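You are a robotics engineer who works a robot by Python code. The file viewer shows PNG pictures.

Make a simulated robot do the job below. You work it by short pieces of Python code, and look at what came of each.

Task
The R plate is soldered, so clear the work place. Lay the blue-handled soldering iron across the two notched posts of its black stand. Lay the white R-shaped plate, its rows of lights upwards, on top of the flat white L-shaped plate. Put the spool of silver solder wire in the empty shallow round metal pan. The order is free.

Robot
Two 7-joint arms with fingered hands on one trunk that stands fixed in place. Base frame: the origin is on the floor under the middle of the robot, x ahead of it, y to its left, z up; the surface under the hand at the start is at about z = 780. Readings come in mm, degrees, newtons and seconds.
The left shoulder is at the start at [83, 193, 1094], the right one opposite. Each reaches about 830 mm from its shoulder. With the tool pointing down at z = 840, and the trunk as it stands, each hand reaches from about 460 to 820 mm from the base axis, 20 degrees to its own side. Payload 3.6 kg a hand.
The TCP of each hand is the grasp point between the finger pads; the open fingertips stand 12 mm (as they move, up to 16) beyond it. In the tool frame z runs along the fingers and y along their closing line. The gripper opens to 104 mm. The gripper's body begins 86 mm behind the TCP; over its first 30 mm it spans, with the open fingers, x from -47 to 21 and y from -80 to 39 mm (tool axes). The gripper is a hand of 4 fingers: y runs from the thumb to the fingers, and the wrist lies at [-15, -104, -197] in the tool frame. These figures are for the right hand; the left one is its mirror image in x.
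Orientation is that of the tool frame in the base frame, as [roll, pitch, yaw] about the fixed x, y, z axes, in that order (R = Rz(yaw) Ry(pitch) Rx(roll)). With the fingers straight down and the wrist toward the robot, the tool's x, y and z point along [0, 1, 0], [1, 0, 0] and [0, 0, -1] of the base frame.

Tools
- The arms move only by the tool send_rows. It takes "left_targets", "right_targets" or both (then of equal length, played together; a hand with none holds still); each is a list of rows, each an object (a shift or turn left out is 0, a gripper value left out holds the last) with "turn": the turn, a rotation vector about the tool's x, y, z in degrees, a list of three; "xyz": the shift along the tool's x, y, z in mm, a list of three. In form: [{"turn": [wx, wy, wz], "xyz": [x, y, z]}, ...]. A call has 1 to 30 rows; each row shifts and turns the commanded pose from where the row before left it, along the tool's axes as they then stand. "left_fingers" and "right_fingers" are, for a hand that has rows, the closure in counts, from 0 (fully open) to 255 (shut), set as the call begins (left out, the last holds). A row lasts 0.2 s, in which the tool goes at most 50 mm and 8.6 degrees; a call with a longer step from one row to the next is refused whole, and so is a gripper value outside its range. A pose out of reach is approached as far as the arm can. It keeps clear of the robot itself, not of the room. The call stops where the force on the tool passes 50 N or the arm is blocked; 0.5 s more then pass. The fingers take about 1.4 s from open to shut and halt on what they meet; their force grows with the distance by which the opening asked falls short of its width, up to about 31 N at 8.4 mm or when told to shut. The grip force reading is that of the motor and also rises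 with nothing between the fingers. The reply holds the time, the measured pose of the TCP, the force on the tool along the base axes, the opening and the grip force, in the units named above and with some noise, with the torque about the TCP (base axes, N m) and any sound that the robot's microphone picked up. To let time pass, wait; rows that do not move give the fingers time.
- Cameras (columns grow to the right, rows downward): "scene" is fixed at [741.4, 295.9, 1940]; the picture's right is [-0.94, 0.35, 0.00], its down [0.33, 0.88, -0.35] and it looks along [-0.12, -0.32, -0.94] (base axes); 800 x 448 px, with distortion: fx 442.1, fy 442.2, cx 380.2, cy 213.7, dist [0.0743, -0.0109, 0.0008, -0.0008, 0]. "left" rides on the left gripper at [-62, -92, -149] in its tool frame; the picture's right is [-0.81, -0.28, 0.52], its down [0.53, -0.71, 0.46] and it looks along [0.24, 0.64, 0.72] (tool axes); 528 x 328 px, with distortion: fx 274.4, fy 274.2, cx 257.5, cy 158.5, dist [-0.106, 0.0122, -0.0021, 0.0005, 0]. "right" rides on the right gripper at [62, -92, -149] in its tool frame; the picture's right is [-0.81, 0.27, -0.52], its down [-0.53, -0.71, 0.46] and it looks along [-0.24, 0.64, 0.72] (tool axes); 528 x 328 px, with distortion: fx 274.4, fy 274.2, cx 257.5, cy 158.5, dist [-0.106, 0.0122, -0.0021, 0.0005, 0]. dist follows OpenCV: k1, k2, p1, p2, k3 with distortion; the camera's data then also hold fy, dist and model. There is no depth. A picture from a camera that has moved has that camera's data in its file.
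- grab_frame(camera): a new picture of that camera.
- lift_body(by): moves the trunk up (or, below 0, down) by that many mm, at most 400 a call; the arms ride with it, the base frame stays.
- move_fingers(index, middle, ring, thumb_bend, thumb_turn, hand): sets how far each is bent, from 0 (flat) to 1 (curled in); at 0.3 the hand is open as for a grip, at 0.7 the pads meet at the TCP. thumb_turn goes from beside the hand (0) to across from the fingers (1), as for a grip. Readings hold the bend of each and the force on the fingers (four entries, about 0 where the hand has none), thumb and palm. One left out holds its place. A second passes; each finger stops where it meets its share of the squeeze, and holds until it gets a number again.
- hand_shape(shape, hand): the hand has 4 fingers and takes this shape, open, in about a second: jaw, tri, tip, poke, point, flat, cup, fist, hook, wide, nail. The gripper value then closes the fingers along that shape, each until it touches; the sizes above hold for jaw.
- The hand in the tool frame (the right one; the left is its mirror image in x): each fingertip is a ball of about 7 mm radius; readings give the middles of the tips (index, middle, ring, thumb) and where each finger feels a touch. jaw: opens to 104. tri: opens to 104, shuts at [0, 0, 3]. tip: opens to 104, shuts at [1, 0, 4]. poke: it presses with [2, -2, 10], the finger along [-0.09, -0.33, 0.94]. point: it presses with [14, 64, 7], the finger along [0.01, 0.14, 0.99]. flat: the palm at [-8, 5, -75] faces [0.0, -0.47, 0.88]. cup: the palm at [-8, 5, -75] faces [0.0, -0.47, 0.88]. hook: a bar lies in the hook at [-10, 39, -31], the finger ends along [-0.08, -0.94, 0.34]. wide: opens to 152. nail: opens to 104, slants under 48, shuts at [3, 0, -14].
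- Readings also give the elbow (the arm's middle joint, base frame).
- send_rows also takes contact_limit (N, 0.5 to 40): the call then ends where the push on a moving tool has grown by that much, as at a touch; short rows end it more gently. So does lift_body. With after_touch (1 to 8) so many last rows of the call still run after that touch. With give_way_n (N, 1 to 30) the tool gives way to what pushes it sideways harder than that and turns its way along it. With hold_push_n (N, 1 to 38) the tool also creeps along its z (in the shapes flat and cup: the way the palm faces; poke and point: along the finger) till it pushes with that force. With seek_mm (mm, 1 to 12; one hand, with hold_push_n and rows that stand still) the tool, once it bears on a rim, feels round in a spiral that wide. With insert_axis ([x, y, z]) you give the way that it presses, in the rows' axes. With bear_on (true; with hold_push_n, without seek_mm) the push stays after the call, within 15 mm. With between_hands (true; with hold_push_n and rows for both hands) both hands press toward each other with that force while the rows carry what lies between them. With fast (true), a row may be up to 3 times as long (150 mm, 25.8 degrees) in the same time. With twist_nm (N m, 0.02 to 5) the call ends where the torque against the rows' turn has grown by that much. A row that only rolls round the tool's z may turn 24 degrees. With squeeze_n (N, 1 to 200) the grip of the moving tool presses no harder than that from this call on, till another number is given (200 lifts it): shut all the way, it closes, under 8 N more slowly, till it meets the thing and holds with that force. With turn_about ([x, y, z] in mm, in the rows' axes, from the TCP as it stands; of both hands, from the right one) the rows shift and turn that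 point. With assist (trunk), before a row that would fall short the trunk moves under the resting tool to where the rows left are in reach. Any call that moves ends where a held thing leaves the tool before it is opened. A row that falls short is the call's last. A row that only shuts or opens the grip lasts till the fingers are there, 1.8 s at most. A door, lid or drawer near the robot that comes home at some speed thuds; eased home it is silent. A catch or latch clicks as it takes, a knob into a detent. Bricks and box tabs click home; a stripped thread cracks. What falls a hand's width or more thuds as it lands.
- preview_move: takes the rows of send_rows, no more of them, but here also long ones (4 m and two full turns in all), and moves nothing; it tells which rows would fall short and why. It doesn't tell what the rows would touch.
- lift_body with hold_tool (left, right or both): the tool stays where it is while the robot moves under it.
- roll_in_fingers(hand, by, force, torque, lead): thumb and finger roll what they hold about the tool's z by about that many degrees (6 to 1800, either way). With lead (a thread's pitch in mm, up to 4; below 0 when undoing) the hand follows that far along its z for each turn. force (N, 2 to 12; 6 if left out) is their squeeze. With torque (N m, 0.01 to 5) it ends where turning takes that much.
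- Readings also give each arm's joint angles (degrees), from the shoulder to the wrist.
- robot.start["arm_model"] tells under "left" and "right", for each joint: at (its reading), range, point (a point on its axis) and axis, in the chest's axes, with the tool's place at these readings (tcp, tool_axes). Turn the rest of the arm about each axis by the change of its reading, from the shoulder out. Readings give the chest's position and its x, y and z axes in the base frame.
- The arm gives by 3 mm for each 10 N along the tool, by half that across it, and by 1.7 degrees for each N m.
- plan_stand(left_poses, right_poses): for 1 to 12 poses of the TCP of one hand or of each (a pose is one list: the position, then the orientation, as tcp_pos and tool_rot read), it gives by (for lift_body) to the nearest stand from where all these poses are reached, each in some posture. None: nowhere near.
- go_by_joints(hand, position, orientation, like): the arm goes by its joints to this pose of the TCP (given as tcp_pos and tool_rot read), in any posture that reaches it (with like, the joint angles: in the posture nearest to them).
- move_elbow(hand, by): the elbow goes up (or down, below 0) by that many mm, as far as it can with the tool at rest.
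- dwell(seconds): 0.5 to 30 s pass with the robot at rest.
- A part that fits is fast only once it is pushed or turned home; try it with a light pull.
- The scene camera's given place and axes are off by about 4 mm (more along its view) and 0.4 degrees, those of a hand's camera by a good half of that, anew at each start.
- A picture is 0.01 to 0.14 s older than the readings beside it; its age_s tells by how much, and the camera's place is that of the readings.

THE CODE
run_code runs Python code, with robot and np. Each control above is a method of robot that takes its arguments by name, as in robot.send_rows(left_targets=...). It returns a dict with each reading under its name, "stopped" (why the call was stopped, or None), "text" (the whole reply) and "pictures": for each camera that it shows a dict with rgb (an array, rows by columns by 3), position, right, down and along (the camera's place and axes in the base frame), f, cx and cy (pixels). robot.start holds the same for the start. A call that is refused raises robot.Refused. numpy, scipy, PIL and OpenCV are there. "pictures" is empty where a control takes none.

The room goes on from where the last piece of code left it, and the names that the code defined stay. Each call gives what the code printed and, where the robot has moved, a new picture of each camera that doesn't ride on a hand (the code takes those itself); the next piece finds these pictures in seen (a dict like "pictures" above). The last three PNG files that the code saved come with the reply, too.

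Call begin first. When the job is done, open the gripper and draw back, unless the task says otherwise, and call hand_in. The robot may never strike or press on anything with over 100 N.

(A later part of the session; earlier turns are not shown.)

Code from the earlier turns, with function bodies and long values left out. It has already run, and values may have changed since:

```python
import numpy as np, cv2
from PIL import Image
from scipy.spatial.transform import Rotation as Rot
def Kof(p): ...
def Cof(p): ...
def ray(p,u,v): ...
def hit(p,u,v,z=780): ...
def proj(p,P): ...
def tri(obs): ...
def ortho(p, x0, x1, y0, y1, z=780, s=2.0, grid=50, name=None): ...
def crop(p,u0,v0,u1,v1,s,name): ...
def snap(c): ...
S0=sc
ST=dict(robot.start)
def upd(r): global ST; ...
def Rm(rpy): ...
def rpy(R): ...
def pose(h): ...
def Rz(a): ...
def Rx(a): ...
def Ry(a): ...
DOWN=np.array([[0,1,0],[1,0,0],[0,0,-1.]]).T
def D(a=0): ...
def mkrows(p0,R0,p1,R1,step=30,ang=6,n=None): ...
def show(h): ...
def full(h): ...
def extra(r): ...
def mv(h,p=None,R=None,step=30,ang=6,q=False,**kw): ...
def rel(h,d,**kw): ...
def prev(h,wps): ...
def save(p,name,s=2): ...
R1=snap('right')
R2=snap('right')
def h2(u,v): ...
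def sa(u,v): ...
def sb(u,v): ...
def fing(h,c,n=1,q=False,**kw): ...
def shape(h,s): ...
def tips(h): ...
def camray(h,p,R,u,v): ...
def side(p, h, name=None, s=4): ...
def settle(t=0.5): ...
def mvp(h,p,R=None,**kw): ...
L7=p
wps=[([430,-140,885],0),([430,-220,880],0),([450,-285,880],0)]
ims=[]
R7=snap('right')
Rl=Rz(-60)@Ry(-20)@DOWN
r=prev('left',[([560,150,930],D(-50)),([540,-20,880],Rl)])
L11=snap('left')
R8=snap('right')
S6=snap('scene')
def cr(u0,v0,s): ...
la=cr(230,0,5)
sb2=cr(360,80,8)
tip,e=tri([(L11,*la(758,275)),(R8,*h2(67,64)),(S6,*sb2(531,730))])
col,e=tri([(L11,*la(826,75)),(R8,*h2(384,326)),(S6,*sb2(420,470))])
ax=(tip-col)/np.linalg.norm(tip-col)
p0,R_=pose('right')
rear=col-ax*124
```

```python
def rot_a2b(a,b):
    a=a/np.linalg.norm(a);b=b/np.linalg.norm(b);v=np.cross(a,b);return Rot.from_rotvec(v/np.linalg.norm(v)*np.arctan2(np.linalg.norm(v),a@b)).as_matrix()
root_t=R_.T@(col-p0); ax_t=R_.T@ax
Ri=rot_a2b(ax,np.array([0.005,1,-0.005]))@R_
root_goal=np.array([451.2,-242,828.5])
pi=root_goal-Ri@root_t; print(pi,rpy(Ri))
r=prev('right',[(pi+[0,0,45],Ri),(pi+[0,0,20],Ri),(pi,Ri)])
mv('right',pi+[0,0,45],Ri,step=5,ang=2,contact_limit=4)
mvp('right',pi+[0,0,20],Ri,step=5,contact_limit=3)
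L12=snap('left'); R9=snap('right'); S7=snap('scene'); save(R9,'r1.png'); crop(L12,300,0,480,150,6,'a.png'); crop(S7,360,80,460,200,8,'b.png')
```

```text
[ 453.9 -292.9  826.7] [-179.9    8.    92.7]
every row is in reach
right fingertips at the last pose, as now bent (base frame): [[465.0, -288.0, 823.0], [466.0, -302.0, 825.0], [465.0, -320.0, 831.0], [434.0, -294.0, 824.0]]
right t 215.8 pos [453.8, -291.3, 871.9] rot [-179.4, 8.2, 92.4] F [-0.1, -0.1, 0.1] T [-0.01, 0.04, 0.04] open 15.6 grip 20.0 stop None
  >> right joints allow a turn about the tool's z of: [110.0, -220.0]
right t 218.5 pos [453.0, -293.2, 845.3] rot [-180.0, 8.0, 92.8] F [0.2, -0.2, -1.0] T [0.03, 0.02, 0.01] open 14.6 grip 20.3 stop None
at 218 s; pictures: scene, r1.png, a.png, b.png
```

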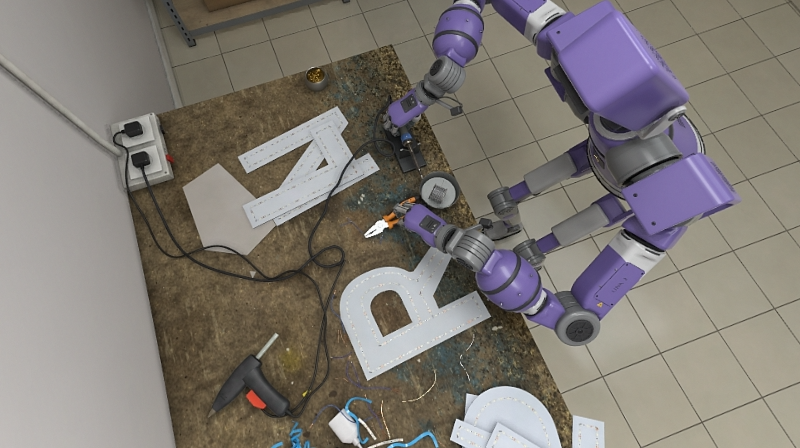

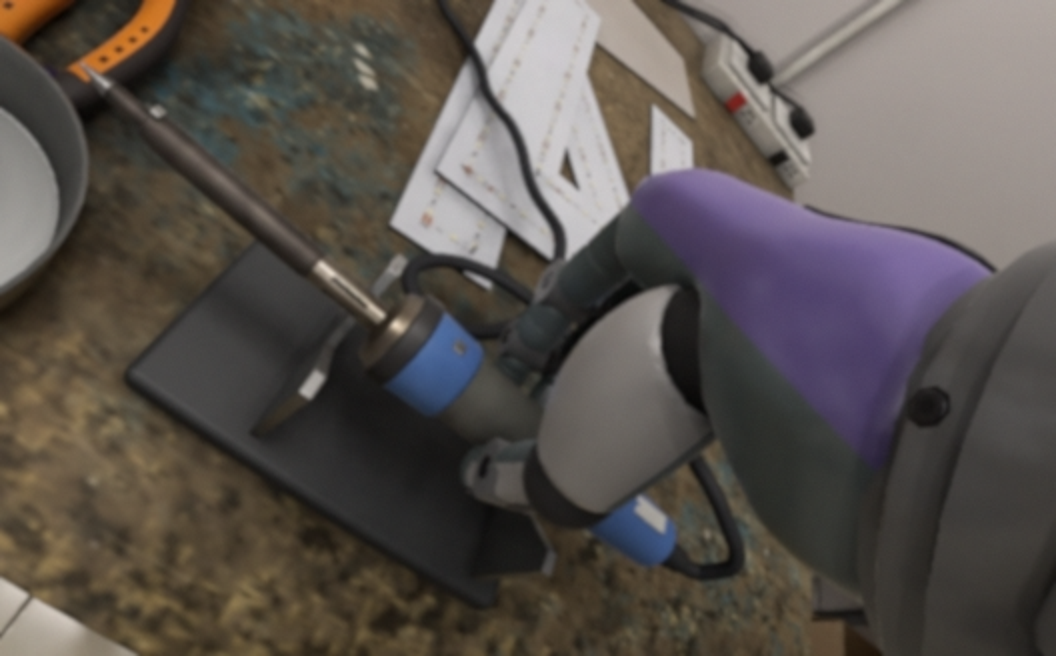

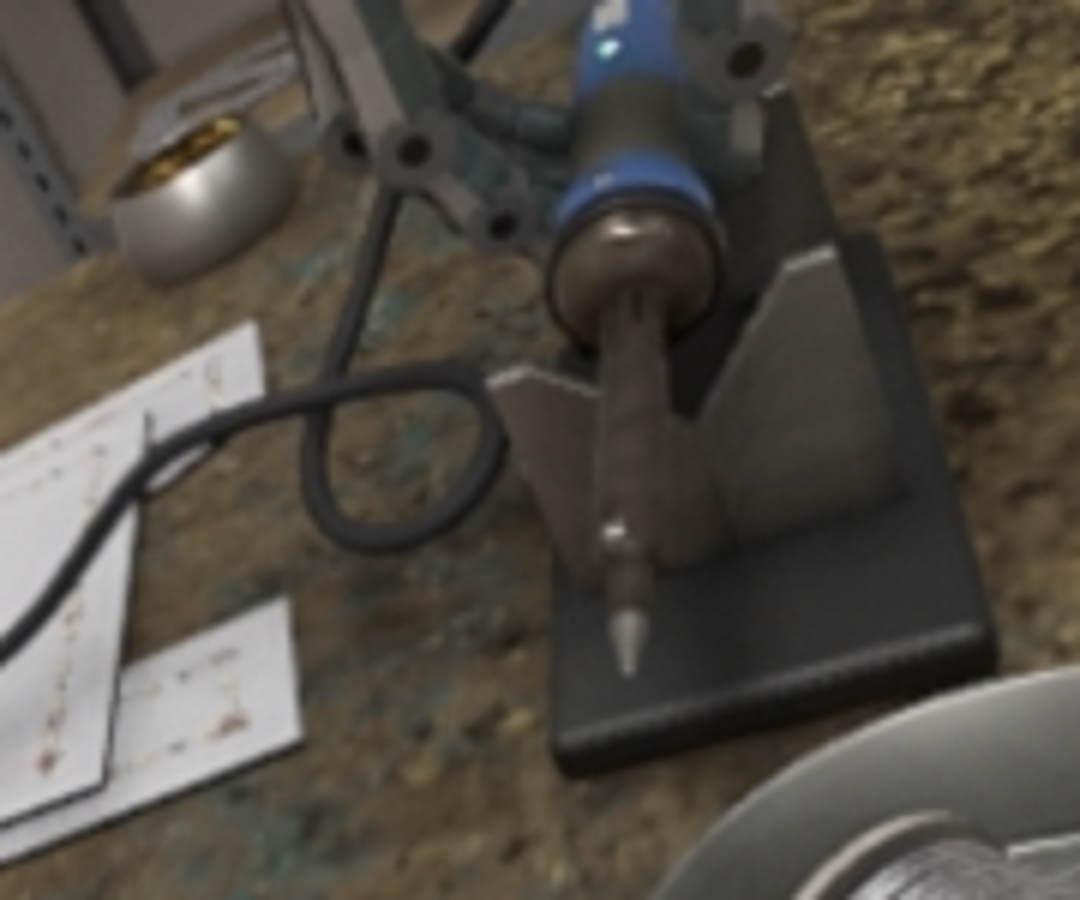

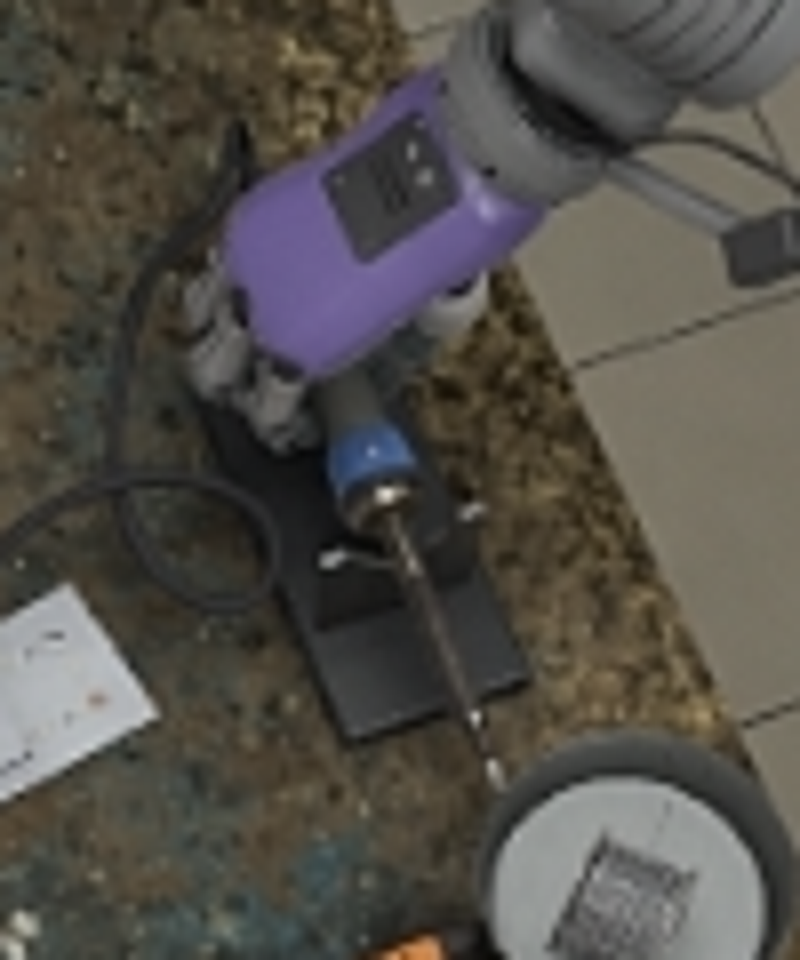

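```python
lb=cr(300,0,6)
tip,e=tri([(L12,*lb(629,675)),(R9,*h2(83,66)),(S7,*sb2(502,792))]); print('tip',tip,e)
col,e=tri([(L12,*lb(634,290)),(R9,*h2(382,322)),(S7,*sb2(390,515))]); print('shaft root',col,e)
ax=(tip-col)/np.linalg.norm(tip-col); print(ax*100)
print('A near',tri([(L12,*lb(810,257)),(R9,*h2(312,385)),(S7,*sb2(470,511))]))
print('A far',tri([(L12,*lb(510,377)),(R9,*h2(397,264)),(S7,*sb2(333,558))]))
print('B near',tri([(R9,*h2(548,562)),(R1,*h2(263,484)),(R2,*h2(240,453)),(S0,*sa(365,130))]))
print(tips('right'))
```

```text
tip [ 456.2 -133.1  845.4] [2.1, 1.2, 2.2]
shaft root [ 452.4 -242.3  847.8] [1.7, 2.6, 3.5]
[ 3.4 99.9 -2.2]
A near (array([ 424.4, -236.3,  843.9]), [1.6, 2.2, 3.0])
A far (array([ 476.4, -235.8,  844.2]), [2.0, 2.3, 3.3])
B near (array([ 424.2, -334.7,  839.1]), [2.5, 0.6, 0.3, 3.2])
[[ 464.4 -286.8  840. ]
 [ 466.  -304.8  844.5]
 [ 464.8 -319.7  850.1]
 [ 433.8 -294.2  841.6]]
at 218 s; pictures: none, as the robot has not moved
```

```python
p0,R_=pose('right'); root_t=R_.T@(col-p0)
Ri=rot_a2b(ax,np.array([0.005,1,-0.012]))@R_
pi=np.array([451,-242.3,828.5])-Ri@root_t; print(pi,rpy(Ri))
mvp('right',pi+[0,0,9],Ri,step=3,ang=1,contact_limit=3)
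mvp('right',pi+[0,0,-5],Ri,step=1.2,contact_limit=2); full('right')
L13=snap('left'); R10=snap('right'); S8=snap('scene'); save(R10,'r1.png'); crop(L13,250,0,480,180,5,'a.png'); ortho(S8,380,900,-450,100,s=2,name='b.png')
```

```text
[ 453.1 -293.1  825.5] [180.    7.4  94.5]
right t 220.7 pos [454.3, -293.5, 834.9] rot [-179.6, 7.6, 94.3] F [1.2, 1.1, -1.0] T [0.01, 0.04, 0.02] open 14.5 grip 20.5 stop None
STOP stopped in row 9 (right hand): the force on the tool changed by as much as was asked; the commanded pose now lies on the row's line, as far along as the tool got
  >> right joints allow a turn about the tool's z of: [110.0, -220.0] | stopped in row 9 (right hand): the force on the tool changed by as much as was asked; the commanded pose now lies on the row's line, as far along as the tool got
right t 224.1 pos [452.6, -293.2, 826.6] rot [-180.0, 7.6, 94.3] F [0.4, 0.2, 0.0] T [-0.05, 0.0, 0.04] open 14.8 grip 20.5 stop None
right t 224.1 pos [452.6, -293.2, 826.6] rot [-180.0, 7.6, 94.3] F [0.4, 0.2, 0.0] T [-0.05, 0.0, 0.04] open 14.8 grip 20.5 stop None
    {'shape': 'jaw', 'bend': [0.67, 0.66, 0.68, 0.62, 1.0], 'finger forces': [9.6, 5.6, 3.1, 0.0, 18.0, 0.0], 'fingertips': [[5.8, 11.9, 3.2], [-11.0, 11.7, 2.8], [-28.3, 11.8, -0.5], [0.0, -19.2, 2.4]], 'joint angles': [100.1, 82.0, -81.3, 133.7, 42.9, -64.6, 55.8], 'elbow': [151.6, -498.6, 1070.5]}
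at 224 s; pictures: scene, r1.png, a.png, b.png
```

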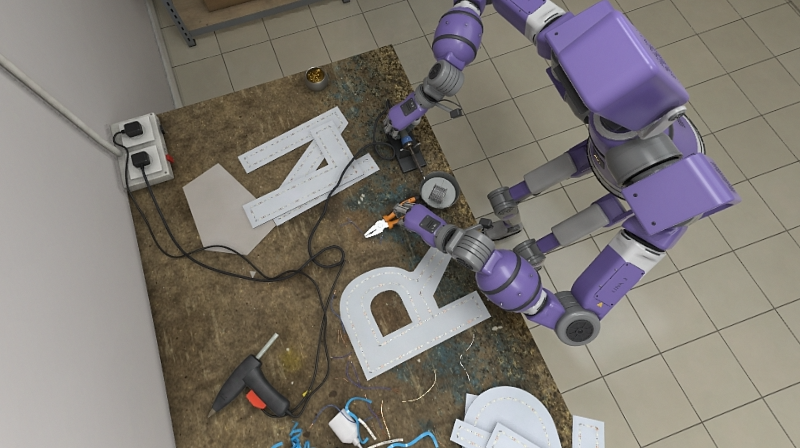

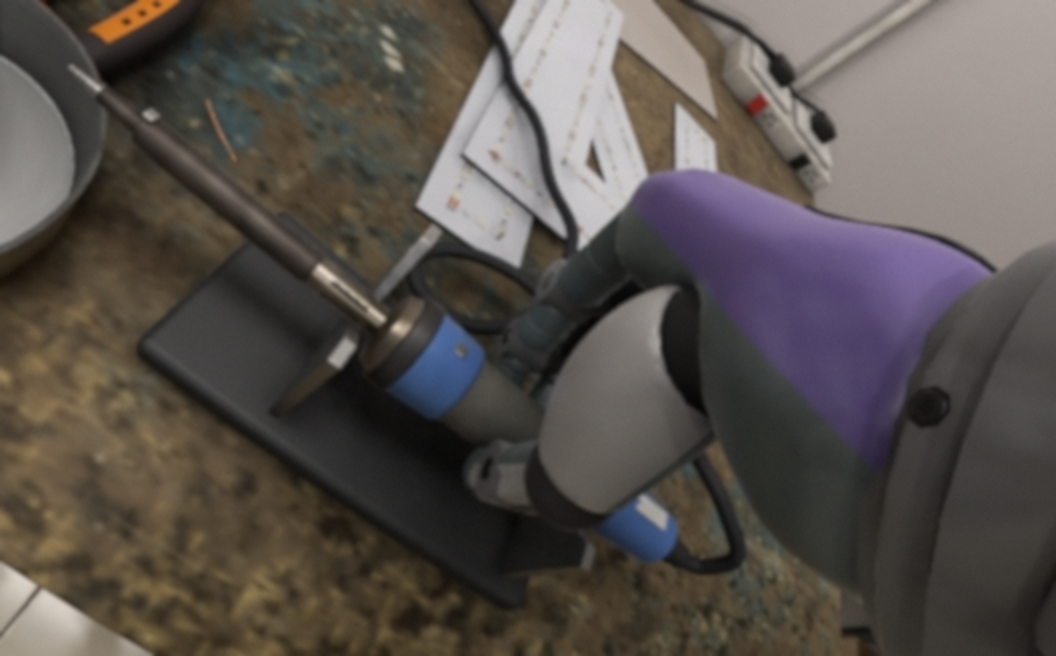

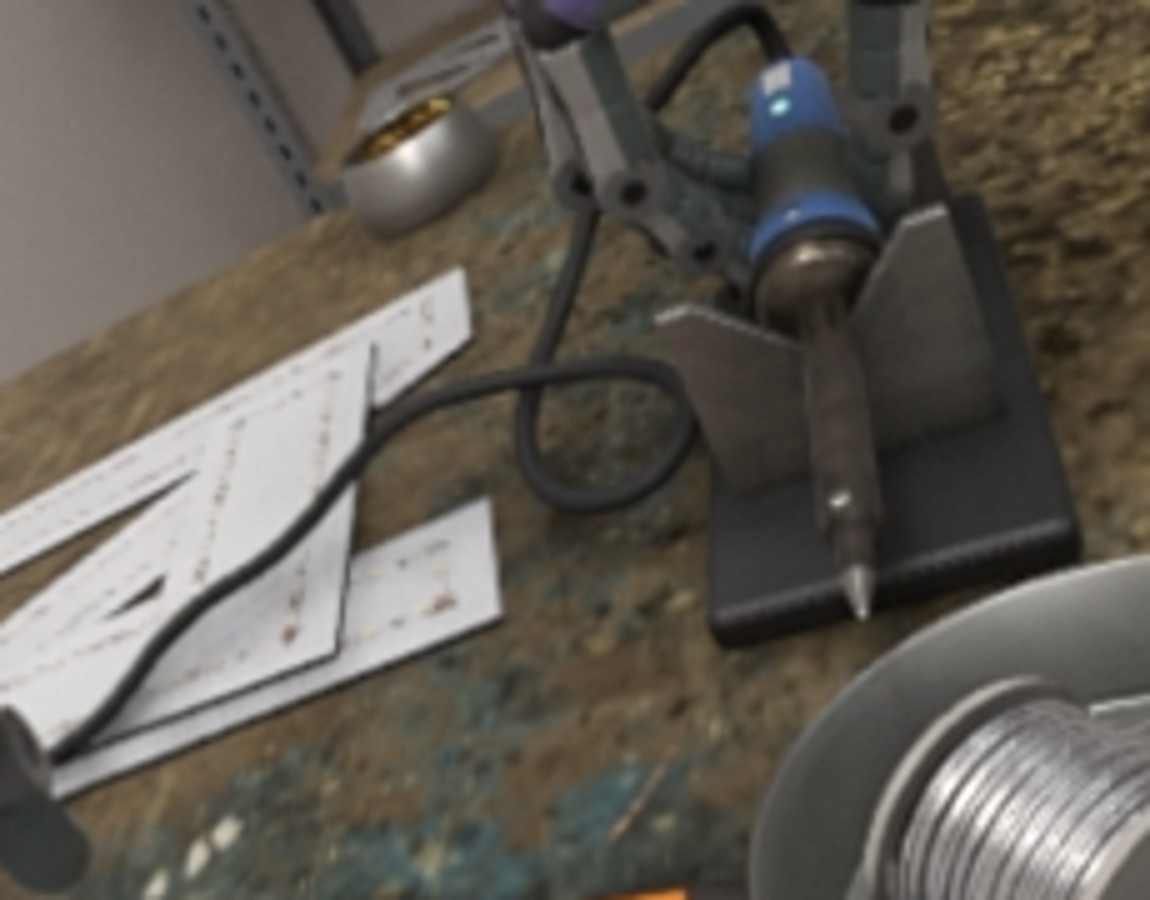

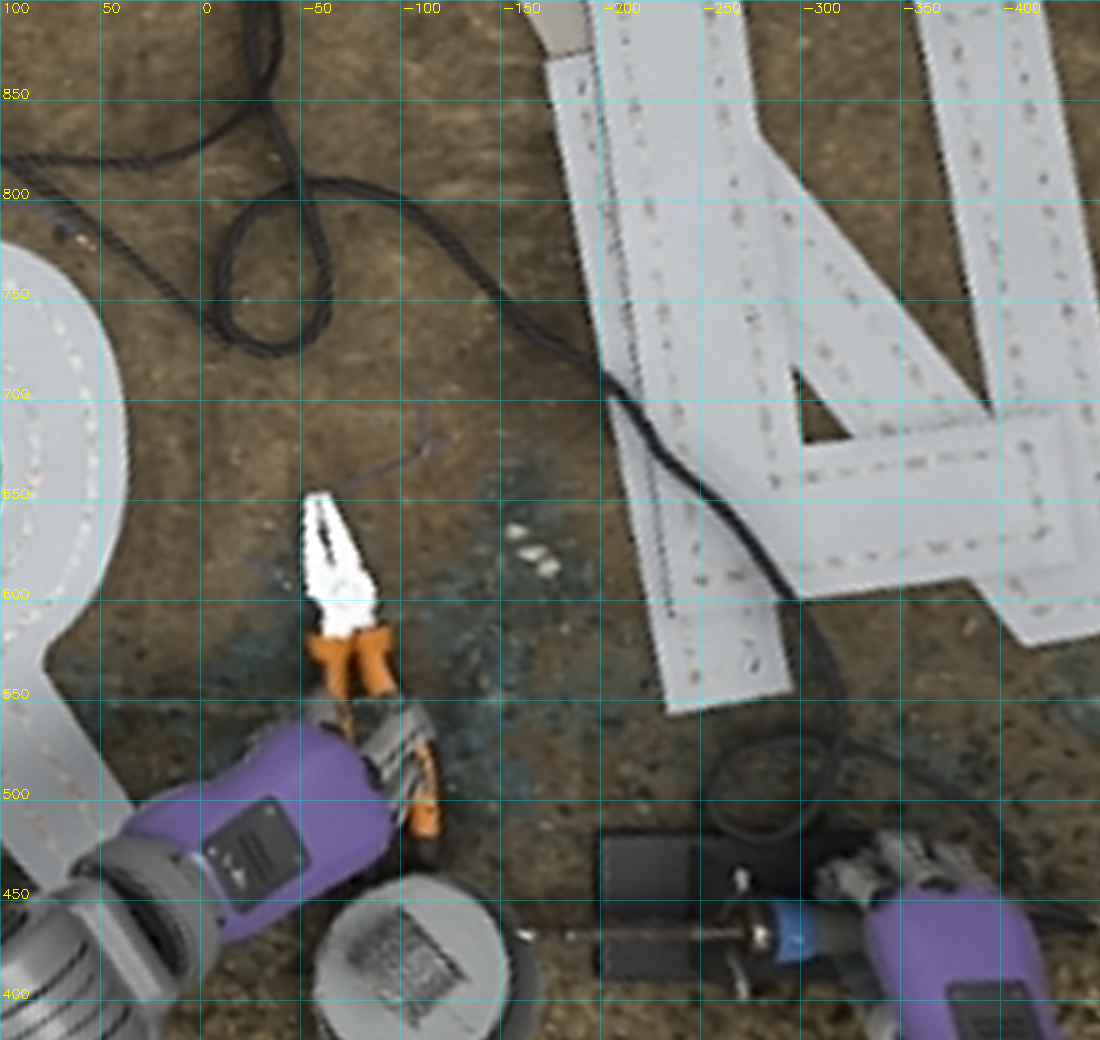

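```python
def polyd(q,pl):
    pl=np.array(pl,float);a=pl[:-1];b=pl[1:];t=np.clip(((q-a)*(b-a)).sum(1)/((b-a)**2).sum(1),0,1);return np.linalg.norm(a+t[:,None]*(b-a)-q,axis=1).min()
def cord3d(S,xy,p,pl):
    out=[]
    o=np.array(S['position'])
    for x,y in xy:
        d=np.array([x,y,780.])-o; zs=np.arange(775,880,0.5); P=o+np.outer((zs-o[2])/d[2],d); e=[polyd(q,pl) for q in proj(p,P)]
        i=int(np.argmin(e)); out.append(P[i]); print(P[i],round(e[i],1))
    return np.array(out)
lc=cr(250,0,5)
pl=[lc(*q) for q in [(600,367),(540,375),(470,385),(420,405),(375,440),(345,480),(300,535),(250,575),(200,607),(160,650),(120,700),(60,755)]]
xy=[(530,-318),(560,-317),(600,-295),(640,-267),(670,-232),(710,-203)]
C=cord3d(S8,xy,L13,pl)
cord3d(S8,xy,R10,[h2(*q) for q in [(572,255),(570,222),(550,180),(540,130),(510,80),(500,45),(478,5)]])
prev('left',[([600,-150,900],D(-50)),([610,-265,880],D(-50)),([610,-265,810],D(-50)),([560,-160,815],D(-50))])
```

```text
[ 535.4 -302.4  809.5] 0.0
[ 565.4 -298.8  814.5] 0.0
[ 602.6 -284.   801.5] 0.1
[ 641.6 -258.3  798. ] 0.1
[ 670.8 -226.3  792.5] 0.1
[ 709.9 -205.2  775. ] 13.6
[ 539.1 -291.5  830. ] 3.4
[ 564.8 -300.6  811. ] 2.7
[ 602.6 -284.3  801. ] 0.0
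[ 641.3 -260.   794.5] 0.1
[ 670.7 -227.   791. ] 0.1
[ 710.1 -202.1  782. ] 0.1
left hand would fall short: row 2, 3 (row 2: joint 2 at its end (1 is at the shoulder); short by 5.0 mm and 0.0 degrees; another posture of the arm reaches the last pose; with assist the robot looks for a place from which the rows are in reach)
left fingertips at the last pose, as now bent (base frame): [[575.0, -192.0, 811.0], [589.0, -182.0, 811.0], [575.0, -140.0, 870.0], [539.0, -135.0, 812.0]]
at 224 s; pictures: scene
```

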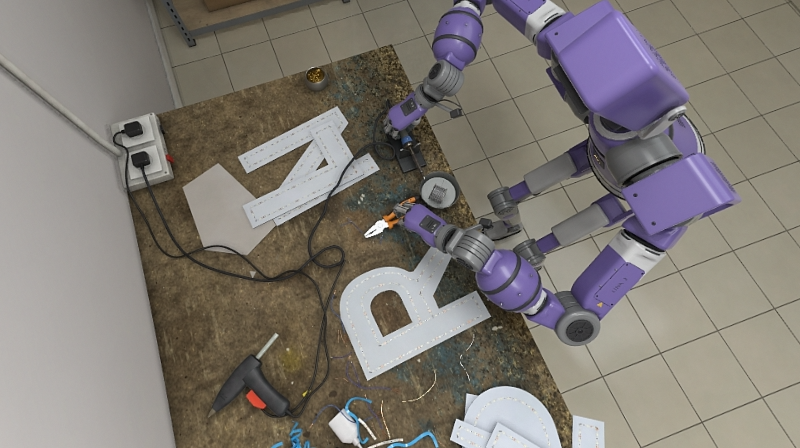

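```python
for yaw,pit in [(-67,0),(-67,15),(-67,25),(-80,10),(-80,20)]:
    Rg=Rz(yaw)@Ry(-pit)@DOWN; print(yaw,pit)
    prev('left',[([590,-150,890],Rg),([590,-289,870],Rg),([590,-289,807],Rg),([540,-190,815],Rg)])
```

```text
-67 0
left hand would fall short: row 2, 3 (row 2: the arm would meet the robot's body; short by 25.0 mm and 0.0 degrees; another posture of the arm reaches the last pose; with assist the robot looks for a place from which the rows are in reach)
left fingertips at the last pose, as now bent (base frame): [[545.0, -225.0, 811.0], [561.0, -220.0, 811.0], [561.0, -175.0, 870.0], [528.0, -160.0, 812.0]]
-67 15
every row is in reach
left fingertips at the last pose, as now bent (base frame): [[545.0, -225.0, 820.0], [561.0, -219.0, 820.0], [556.0, -162.0, 866.0], [528.0, -162.0, 803.0]]
-67 25
every row is in reach
left fingertips at the last pose, as now bent (base frame): [[545.0, -224.0, 825.0], [561.0, -218.0, 826.0], [552.0, -154.0, 862.0], [529.0, -164.0, 798.0]]
-80 10
left hand would fall short: row 2, 3 (row 2: joint 2 at its end (1 is at the shoulder); short by 11.0 mm and 0.0 degrees; another posture of the arm reaches the last pose; with assist the robot looks for a place from which the rows are in reach)
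left fingertips at the last pose, as now bent (base frame): [[538.0, -226.0, 817.0], [555.0, -224.0, 817.0], [563.0, -171.0, 868.0], [535.0, -159.0, 806.0]]
-80 20
every row is in reach
left fingertips at the last pose, as now bent (base frame): [[538.0, -225.0, 823.0], [554.0, -223.0, 823.0], [561.0, -162.0, 864.0], [535.0, -161.0, 801.0]]
at 224 s; pictures: scene
```

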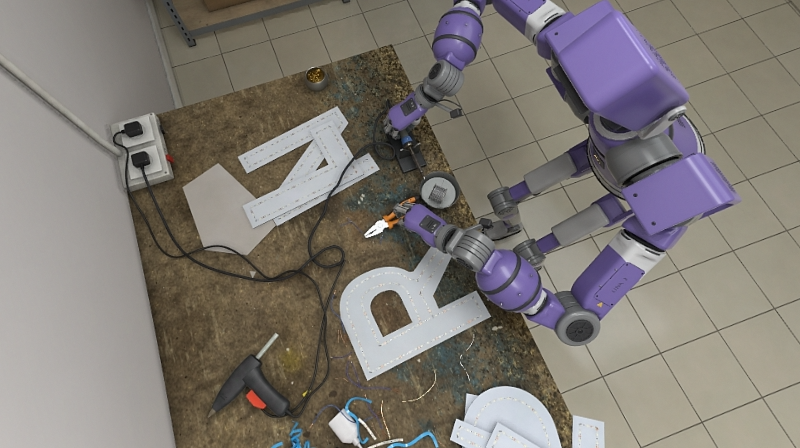

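```python
Rg=Rz(-67)@Ry(-15)@DOWN
shape('left','jaw'); fing('left',170,q=True)
mv('left',[590,-150,890],Rg,step=20,contact_limit=6)
mvp('left',[590,-289,850],Rg,step=15,contact_limit=5); full('left'); show('right')
L14=snap('left'); save(L14,'l1.png'); ortho(L14,500,700,-380,-180,z=805,s=4,grid=20,name='a.png')
```

```text
left t 225.0 pos [536.7, -18.1, 880.0] rot [160.2, 0.1, 30.2] F [-0.5, -0.1, -0.2] T [0.03, 0.01, 0.02] open 99.2 grip 0.0 stop None
    {'shape': 'jaw', 'bend': [0.3, 0.31, 0.37, 0.33, 0.97], 'finger forces': [0.1, 0.1, 0.0, 0.0, 0.1, 0.1], 'fingertips': [[-5.5, 57.6, 3.1], [11.4, 58.5, 3.9], [27.1, 49.5, 1.0], [0.0, -59.2, 1.5]], 'joint angles': [76.8, 29.1, -41.5, 109.3, 61.2, -62.0, -6.1], 'elbow': [295.5, 328.6, 905.7]}
left t 233.1 pos [589.5, -150.0, 890.8] rot [165.0, 0.0, 22.9] F [-0.5, 0.0, -0.2] T [0.04, 0.0, 0.02] open 34.7 grip 0.0 stop None
  >> left joints allow a turn about the tool's z of: [50.0, -130.0]
left t 240.4 pos [593.1, -289.9, 849.5] rot [164.9, 0.0, 23.0] F [0.0, -0.1, 0.0] T [0.01, -0.02, -0.01] open 34.7 grip 0.1 stop None
left t 240.4 pos [593.1, -289.9, 849.5] rot [164.9, 0.0, 23.0] F [0.0, -0.1, 0.0] T [0.01, -0.02, -0.01] open 34.7 grip 0.1 stop None
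    {'shape': 'jaw', 'bend': [0.57, 0.57, 0.57, 0.57, 1.0], 'finger forces': [0.0, 0.0, 0.1, 0.0, 0.0, 0.0], 'fingertips': [[-5.7, 23.0, 5.0], [10.8, 24.2, 3.9], [27.0, 24.7, -0.2], [0.8, -24.6, 2.6]], 'joint angles': [107.3, -15.3, -77.4, 43.4, 80.1, -39.2, -16.0], 'elbow': [365.7, 85.4, 1022.9]}
right t 240.4 pos [452.6, -293.2, 826.6] rot [179.9, 7.6, 94.4] F [-0.1, 0.7, -1.6] T [-0.01, 0.02, -0.01] open 14.7 grip 20.0 stop None
at 240 s; pictures: scene, l1.png, a.png
```

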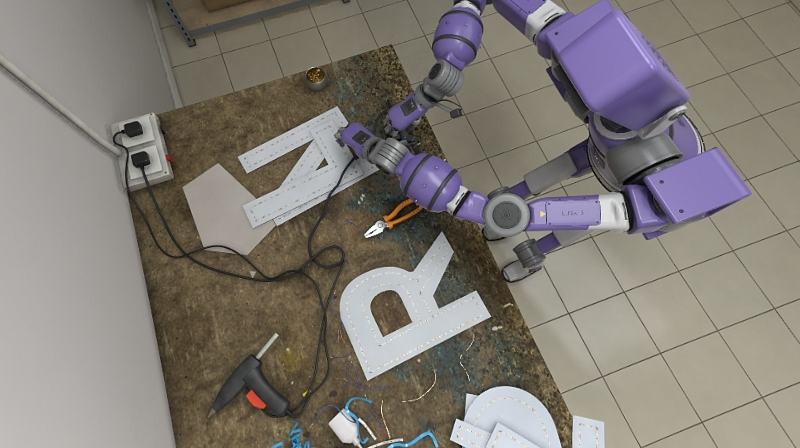

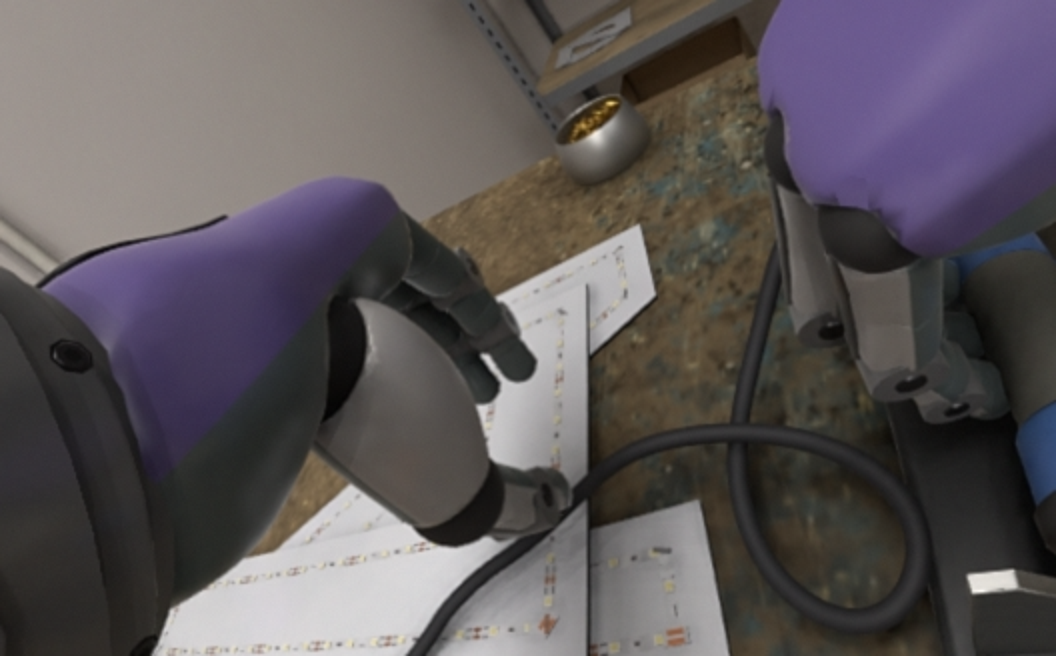

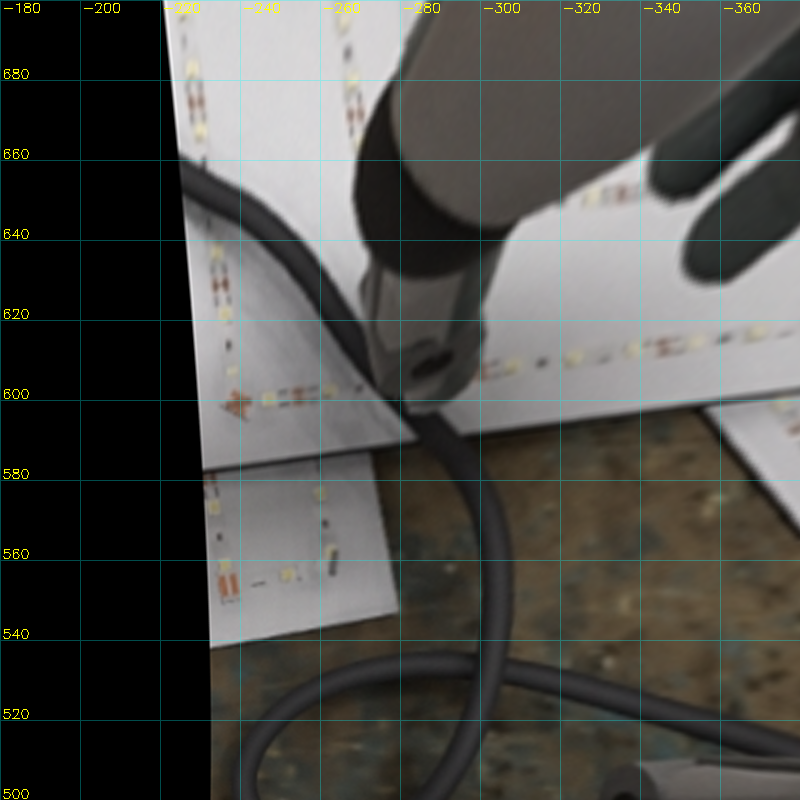

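```python
Rg=Rz(-62)@Ry(-15)@DOWN
mvp('left',[590,-290,825],Rg,step=6,contact_limit=3)
mvp('left',[590,-290,806],Rg,step=3,contact_limit=2.5)
save(snap('left'),'l1.png')
fing('left',255,n=3,squeeze_n=6)
save(snap('left'),'l2.png'); save(snap('right'),'r1.png')
```

```text
left t 242.9 pos [588.7, -290.3, 824.2] rot [165.1, 0.0, 27.8] F [-0.3, 0.3, -1.0] T [-0.02, -0.03, 0.03] open 34.7 grip 0.1 stop None
left t 245.8 pos [590.1, -291.4, 805.9] rot [165.0, 0.0, 28.5] F [0.7, 0.4, -0.4] T [0.02, 0.0, 0.01] open 34.7 grip 0.2 stop None
left t 248.0 pos [590.2, -291.3, 805.9] rot [165.0, 0.0, 28.5] F [0.3, 0.5, -0.2] T [-0.01, 0.0, -0.06] open 0.0 grip 5.8 stop None
    {'shape': 'jaw', 'bend': [0.71, 0.7, 0.71, 0.7, 1.0], 'finger forces': [0.0, 0.1, 0.0, 0.1, 0.1, 0.1], 'fingertips': [[-6.1, 2.7, 4.4], [11.5, 4.3, 5.9], [27.9, -0.5, 0.6], [-0.1, -9.7, 5.2]], 'joint angles': [106.2, -14.9, -87.4, 44.9, 75.5, -31.4, -2.4], 'elbow': [365.0, 82.5, 1009.9]}
  >> left joints allow a turn about the tool's z of: [0.0, 0.0]
at 248 s; pictures: scene, l1.png, l2.png, r1.png
```

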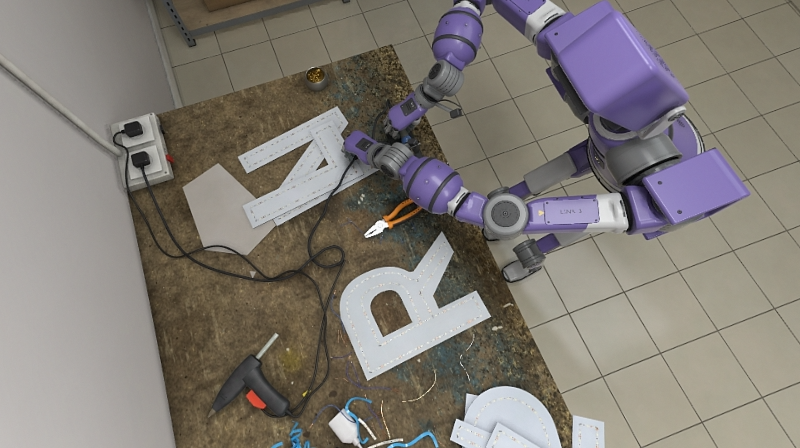

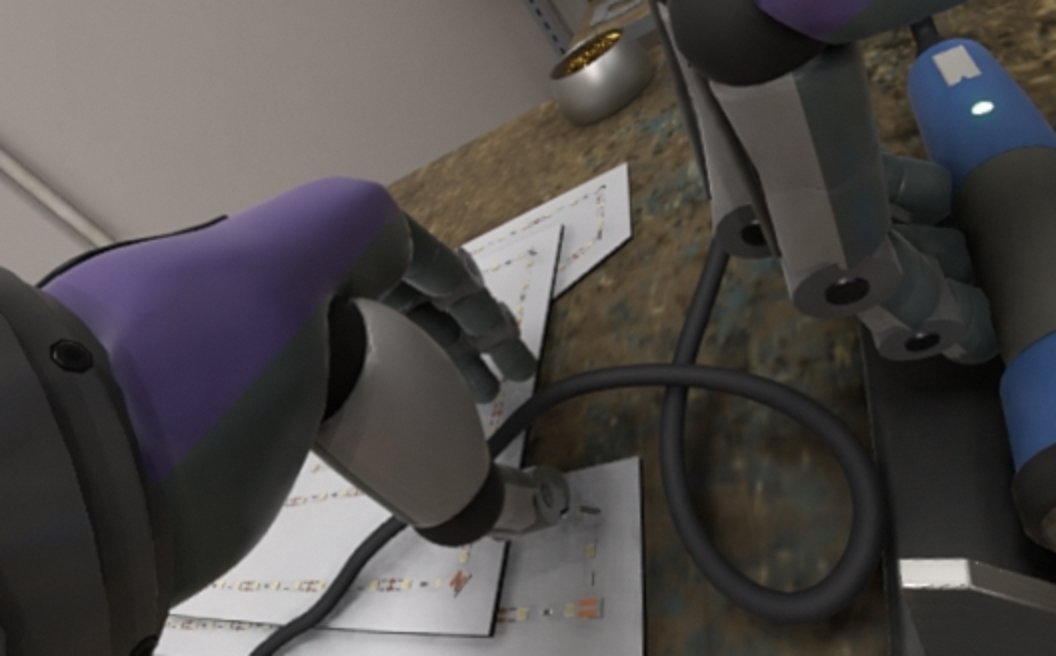

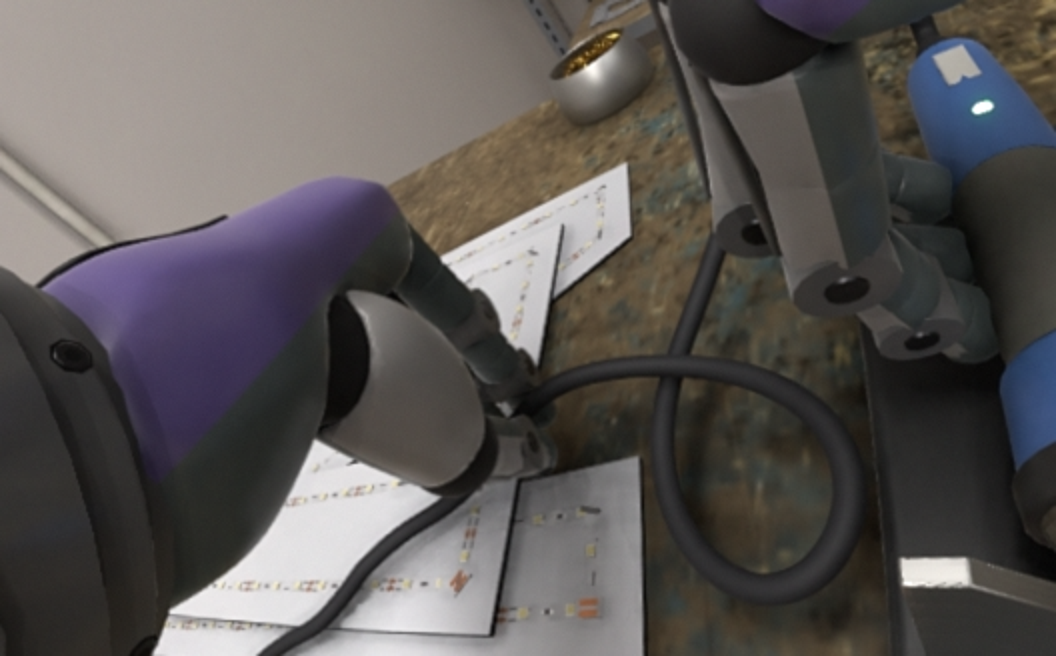

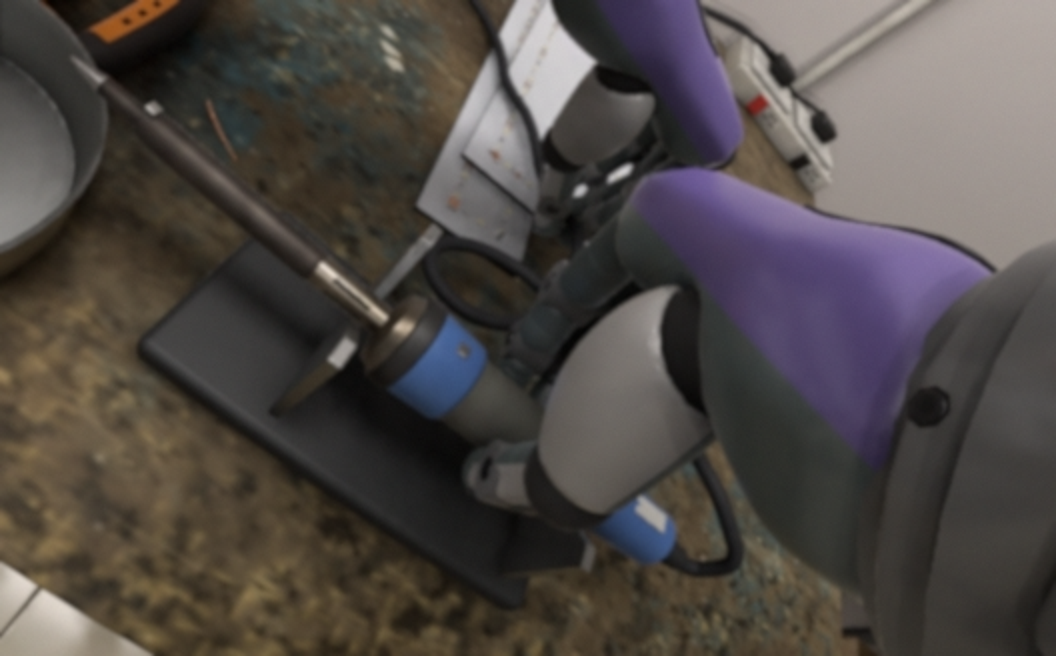

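```python
ims=[]
for P in [[570,-250,814],[550,-190,814]]:
    r=mvp('left',P,Rg,step=6,contact_limit=3); show('right'); print(ST['left_finger forces'])
    s=snap('scene'); ims.append(ortho(s,380,900,-450,100,s=1.5))
    if r['stopped']:break
Image.fromarray(np.hstack(ims)).save('a.png'); save(snap('left'),'l1.png'); save(snap('right'),'r1.png')
```

```text
left t 251.3 pos [570.0, -248.3, 814.6] rot [164.9, 0.0, 27.8] F [0.5, -0.7, 0.4] T [0.0, 0.04, 0.01] open 0.0 grip 6.0 stop None
right t 251.3 pos [452.6, -293.4, 826.5] rot [-180.0, 7.8, 94.4] F [0.4, 0.6, 0.7] T [-0.04, -0.02, 0.01] open 15.0 grip 20.0 stop None
[0.0, 0.1, 0.0, 0.0, 0.1, 0.0]
left t 255.4 pos [550.1, -189.1, 813.7] rot [164.9, 0.0, 27.8] F [0.5, -1.3, 0.9] T [0.0, 0.03, -0.03] open 0.0 grip 5.9 stop None
right t 255.4 pos [452.6, -293.3, 826.6] rot [179.9, 7.7, 94.4] F [0.0, 0.7, 0.1] T [-0.04, 0.05, 0.03] open 14.6 grip 19.4 stop None
[0.0, 0.0, 0.1, 0.0, 0.0, 0.1]
at 255 s; pictures: scene, a.png, l1.png, r1.png
```

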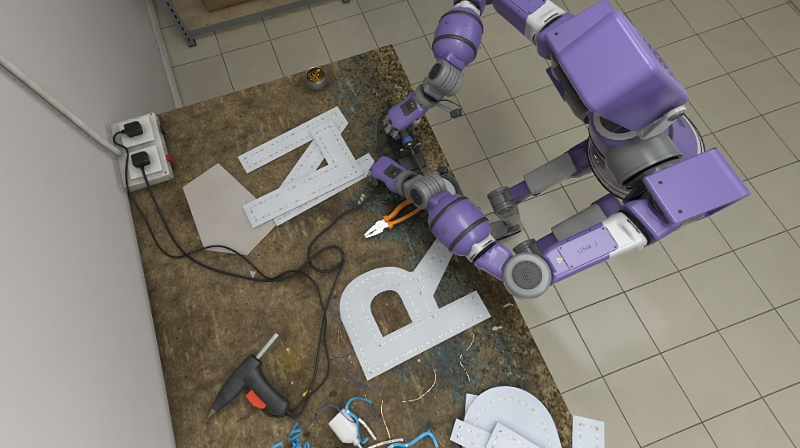

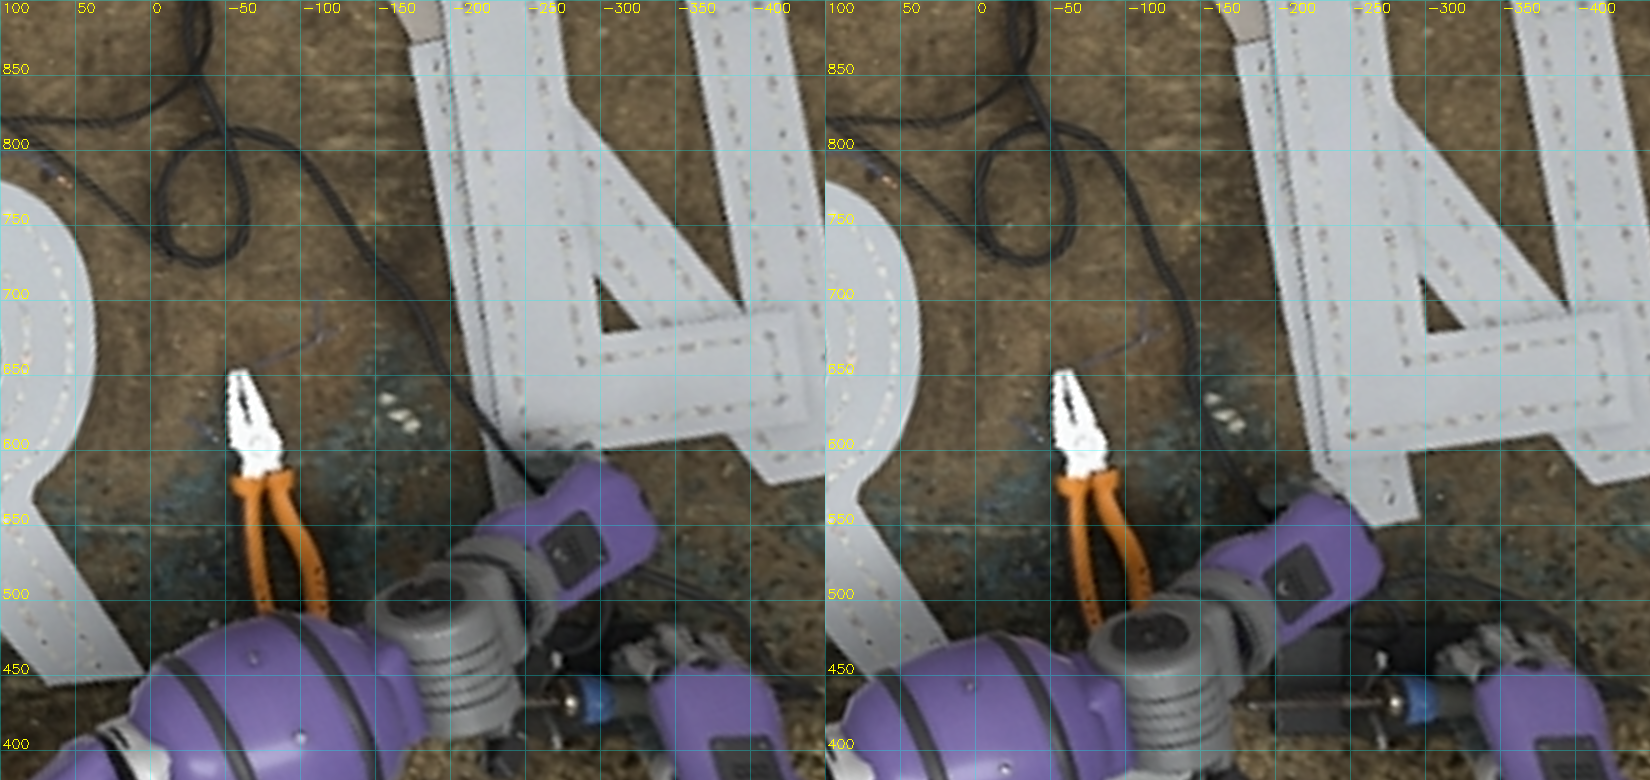

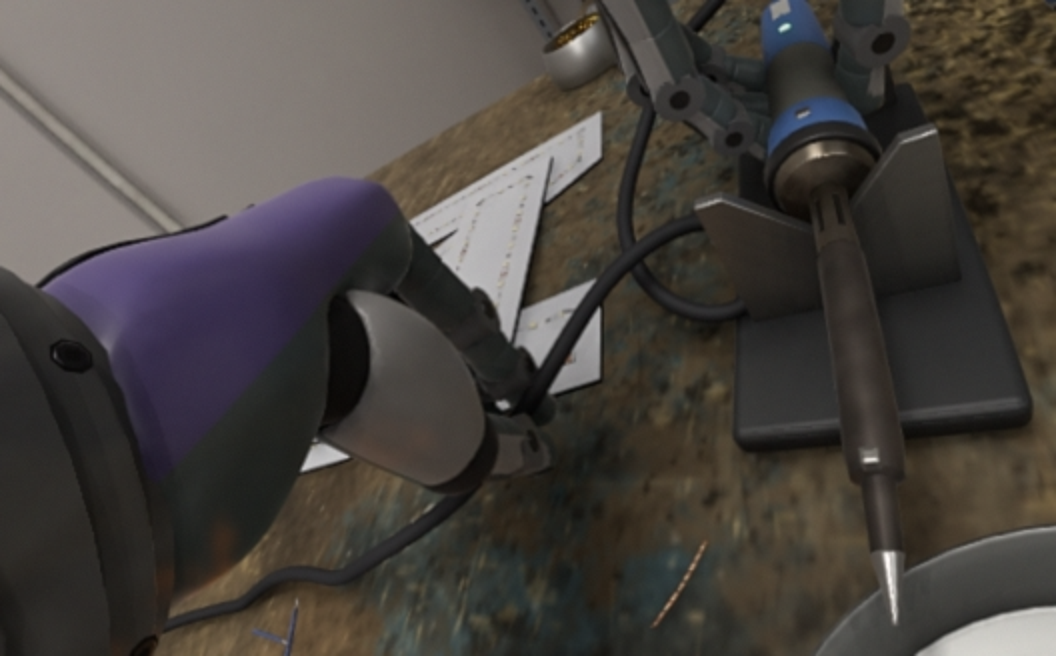

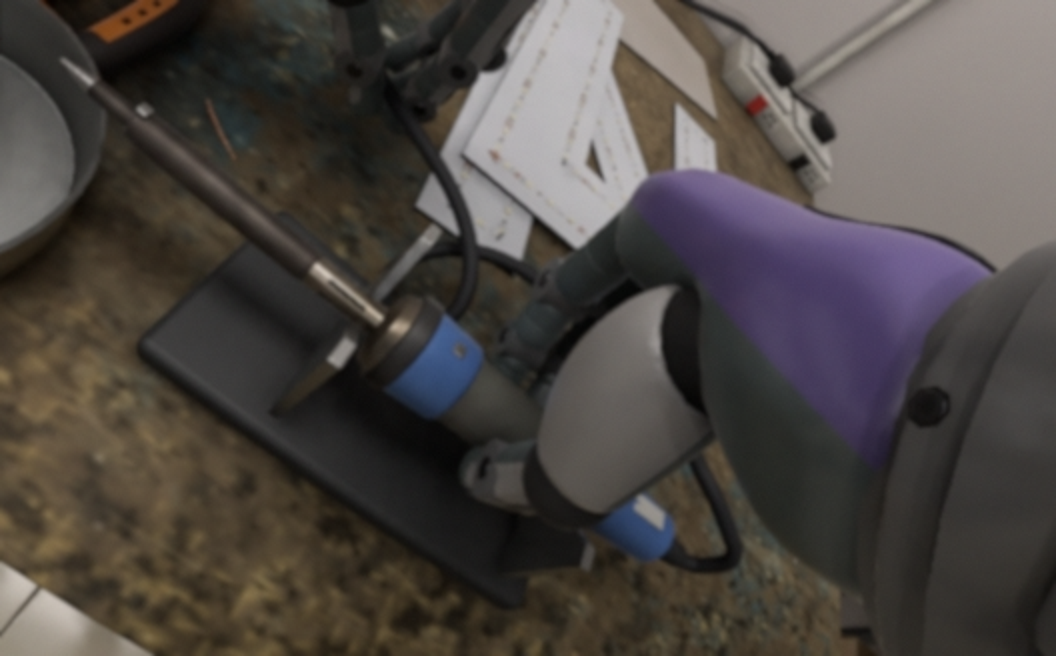

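```python
mvp('left',[572,-172,799],Rg,step=4,contact_limit=3)
fing('left',185,n=3)
save(snap('left'),'l1.png')
mvp('left',[572,-172,860],Rg,step=6); mv('left',[560,-60,900],Rg); settle(2)
s=snap('scene'); ortho(s,380,900,-450,100,s=2,name='a.png'); save(snap('left'),'l2.png')
```

```text
left t 258.5 pos [570.1, -173.0, 798.7] rot [164.9, 0.0, 27.8] F [-0.3, -1.5, 0.6] T [-0.02, -0.01, 0.04] open 0.0 grip 5.8 stop None
left t 260.2 pos [570.3, -172.8, 798.7] rot [164.9, 0.0, 27.8] F [0.5, -0.4, -0.1] T [0.03, 0.02, 0.0] open 29.3 grip 0.1 stop None
    {'shape': 'jaw', 'bend': [0.59, 0.59, 0.59, 0.59, 1.0], 'finger forces': [0.1, 0.0, 0.1, 0.1, 0.0, 0.1], 'fingertips': [[-5.7, 20.9, 3.7], [10.4, 22.8, 3.4], [26.7, 21.9, -0.1], [-0.3, -22.9, 2.9]], 'joint angles': [107.0, 10.9, -91.6, 78.2, 65.5, -30.9, 12.5], 'elbow': [383.3, 223.1, 1008.9]}
  >> left joints allow a turn about the tool's z of: [0.0, -120.0]
left t 263.9 pos [572.5, -171.9, 860.3] rot [165.3, 0.3, 28.2] F [-1.0, -0.9, -0.1] T [0.03, 0.0, -0.05] open 29.0 grip 0.0 stop None
left t 265.4 pos [561.0, -60.7, 899.0] rot [165.0, 0.1, 28.1] F [-0.4, -3.7, -0.6] T [0.04, 0.0, 0.01] open 29.6 grip 0.0 stop None
  >> left joints allow a turn about the tool's z of: [150.0, -170.0]
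at 267 s; pictures: scene, l1.png, a.png, l2.png
```

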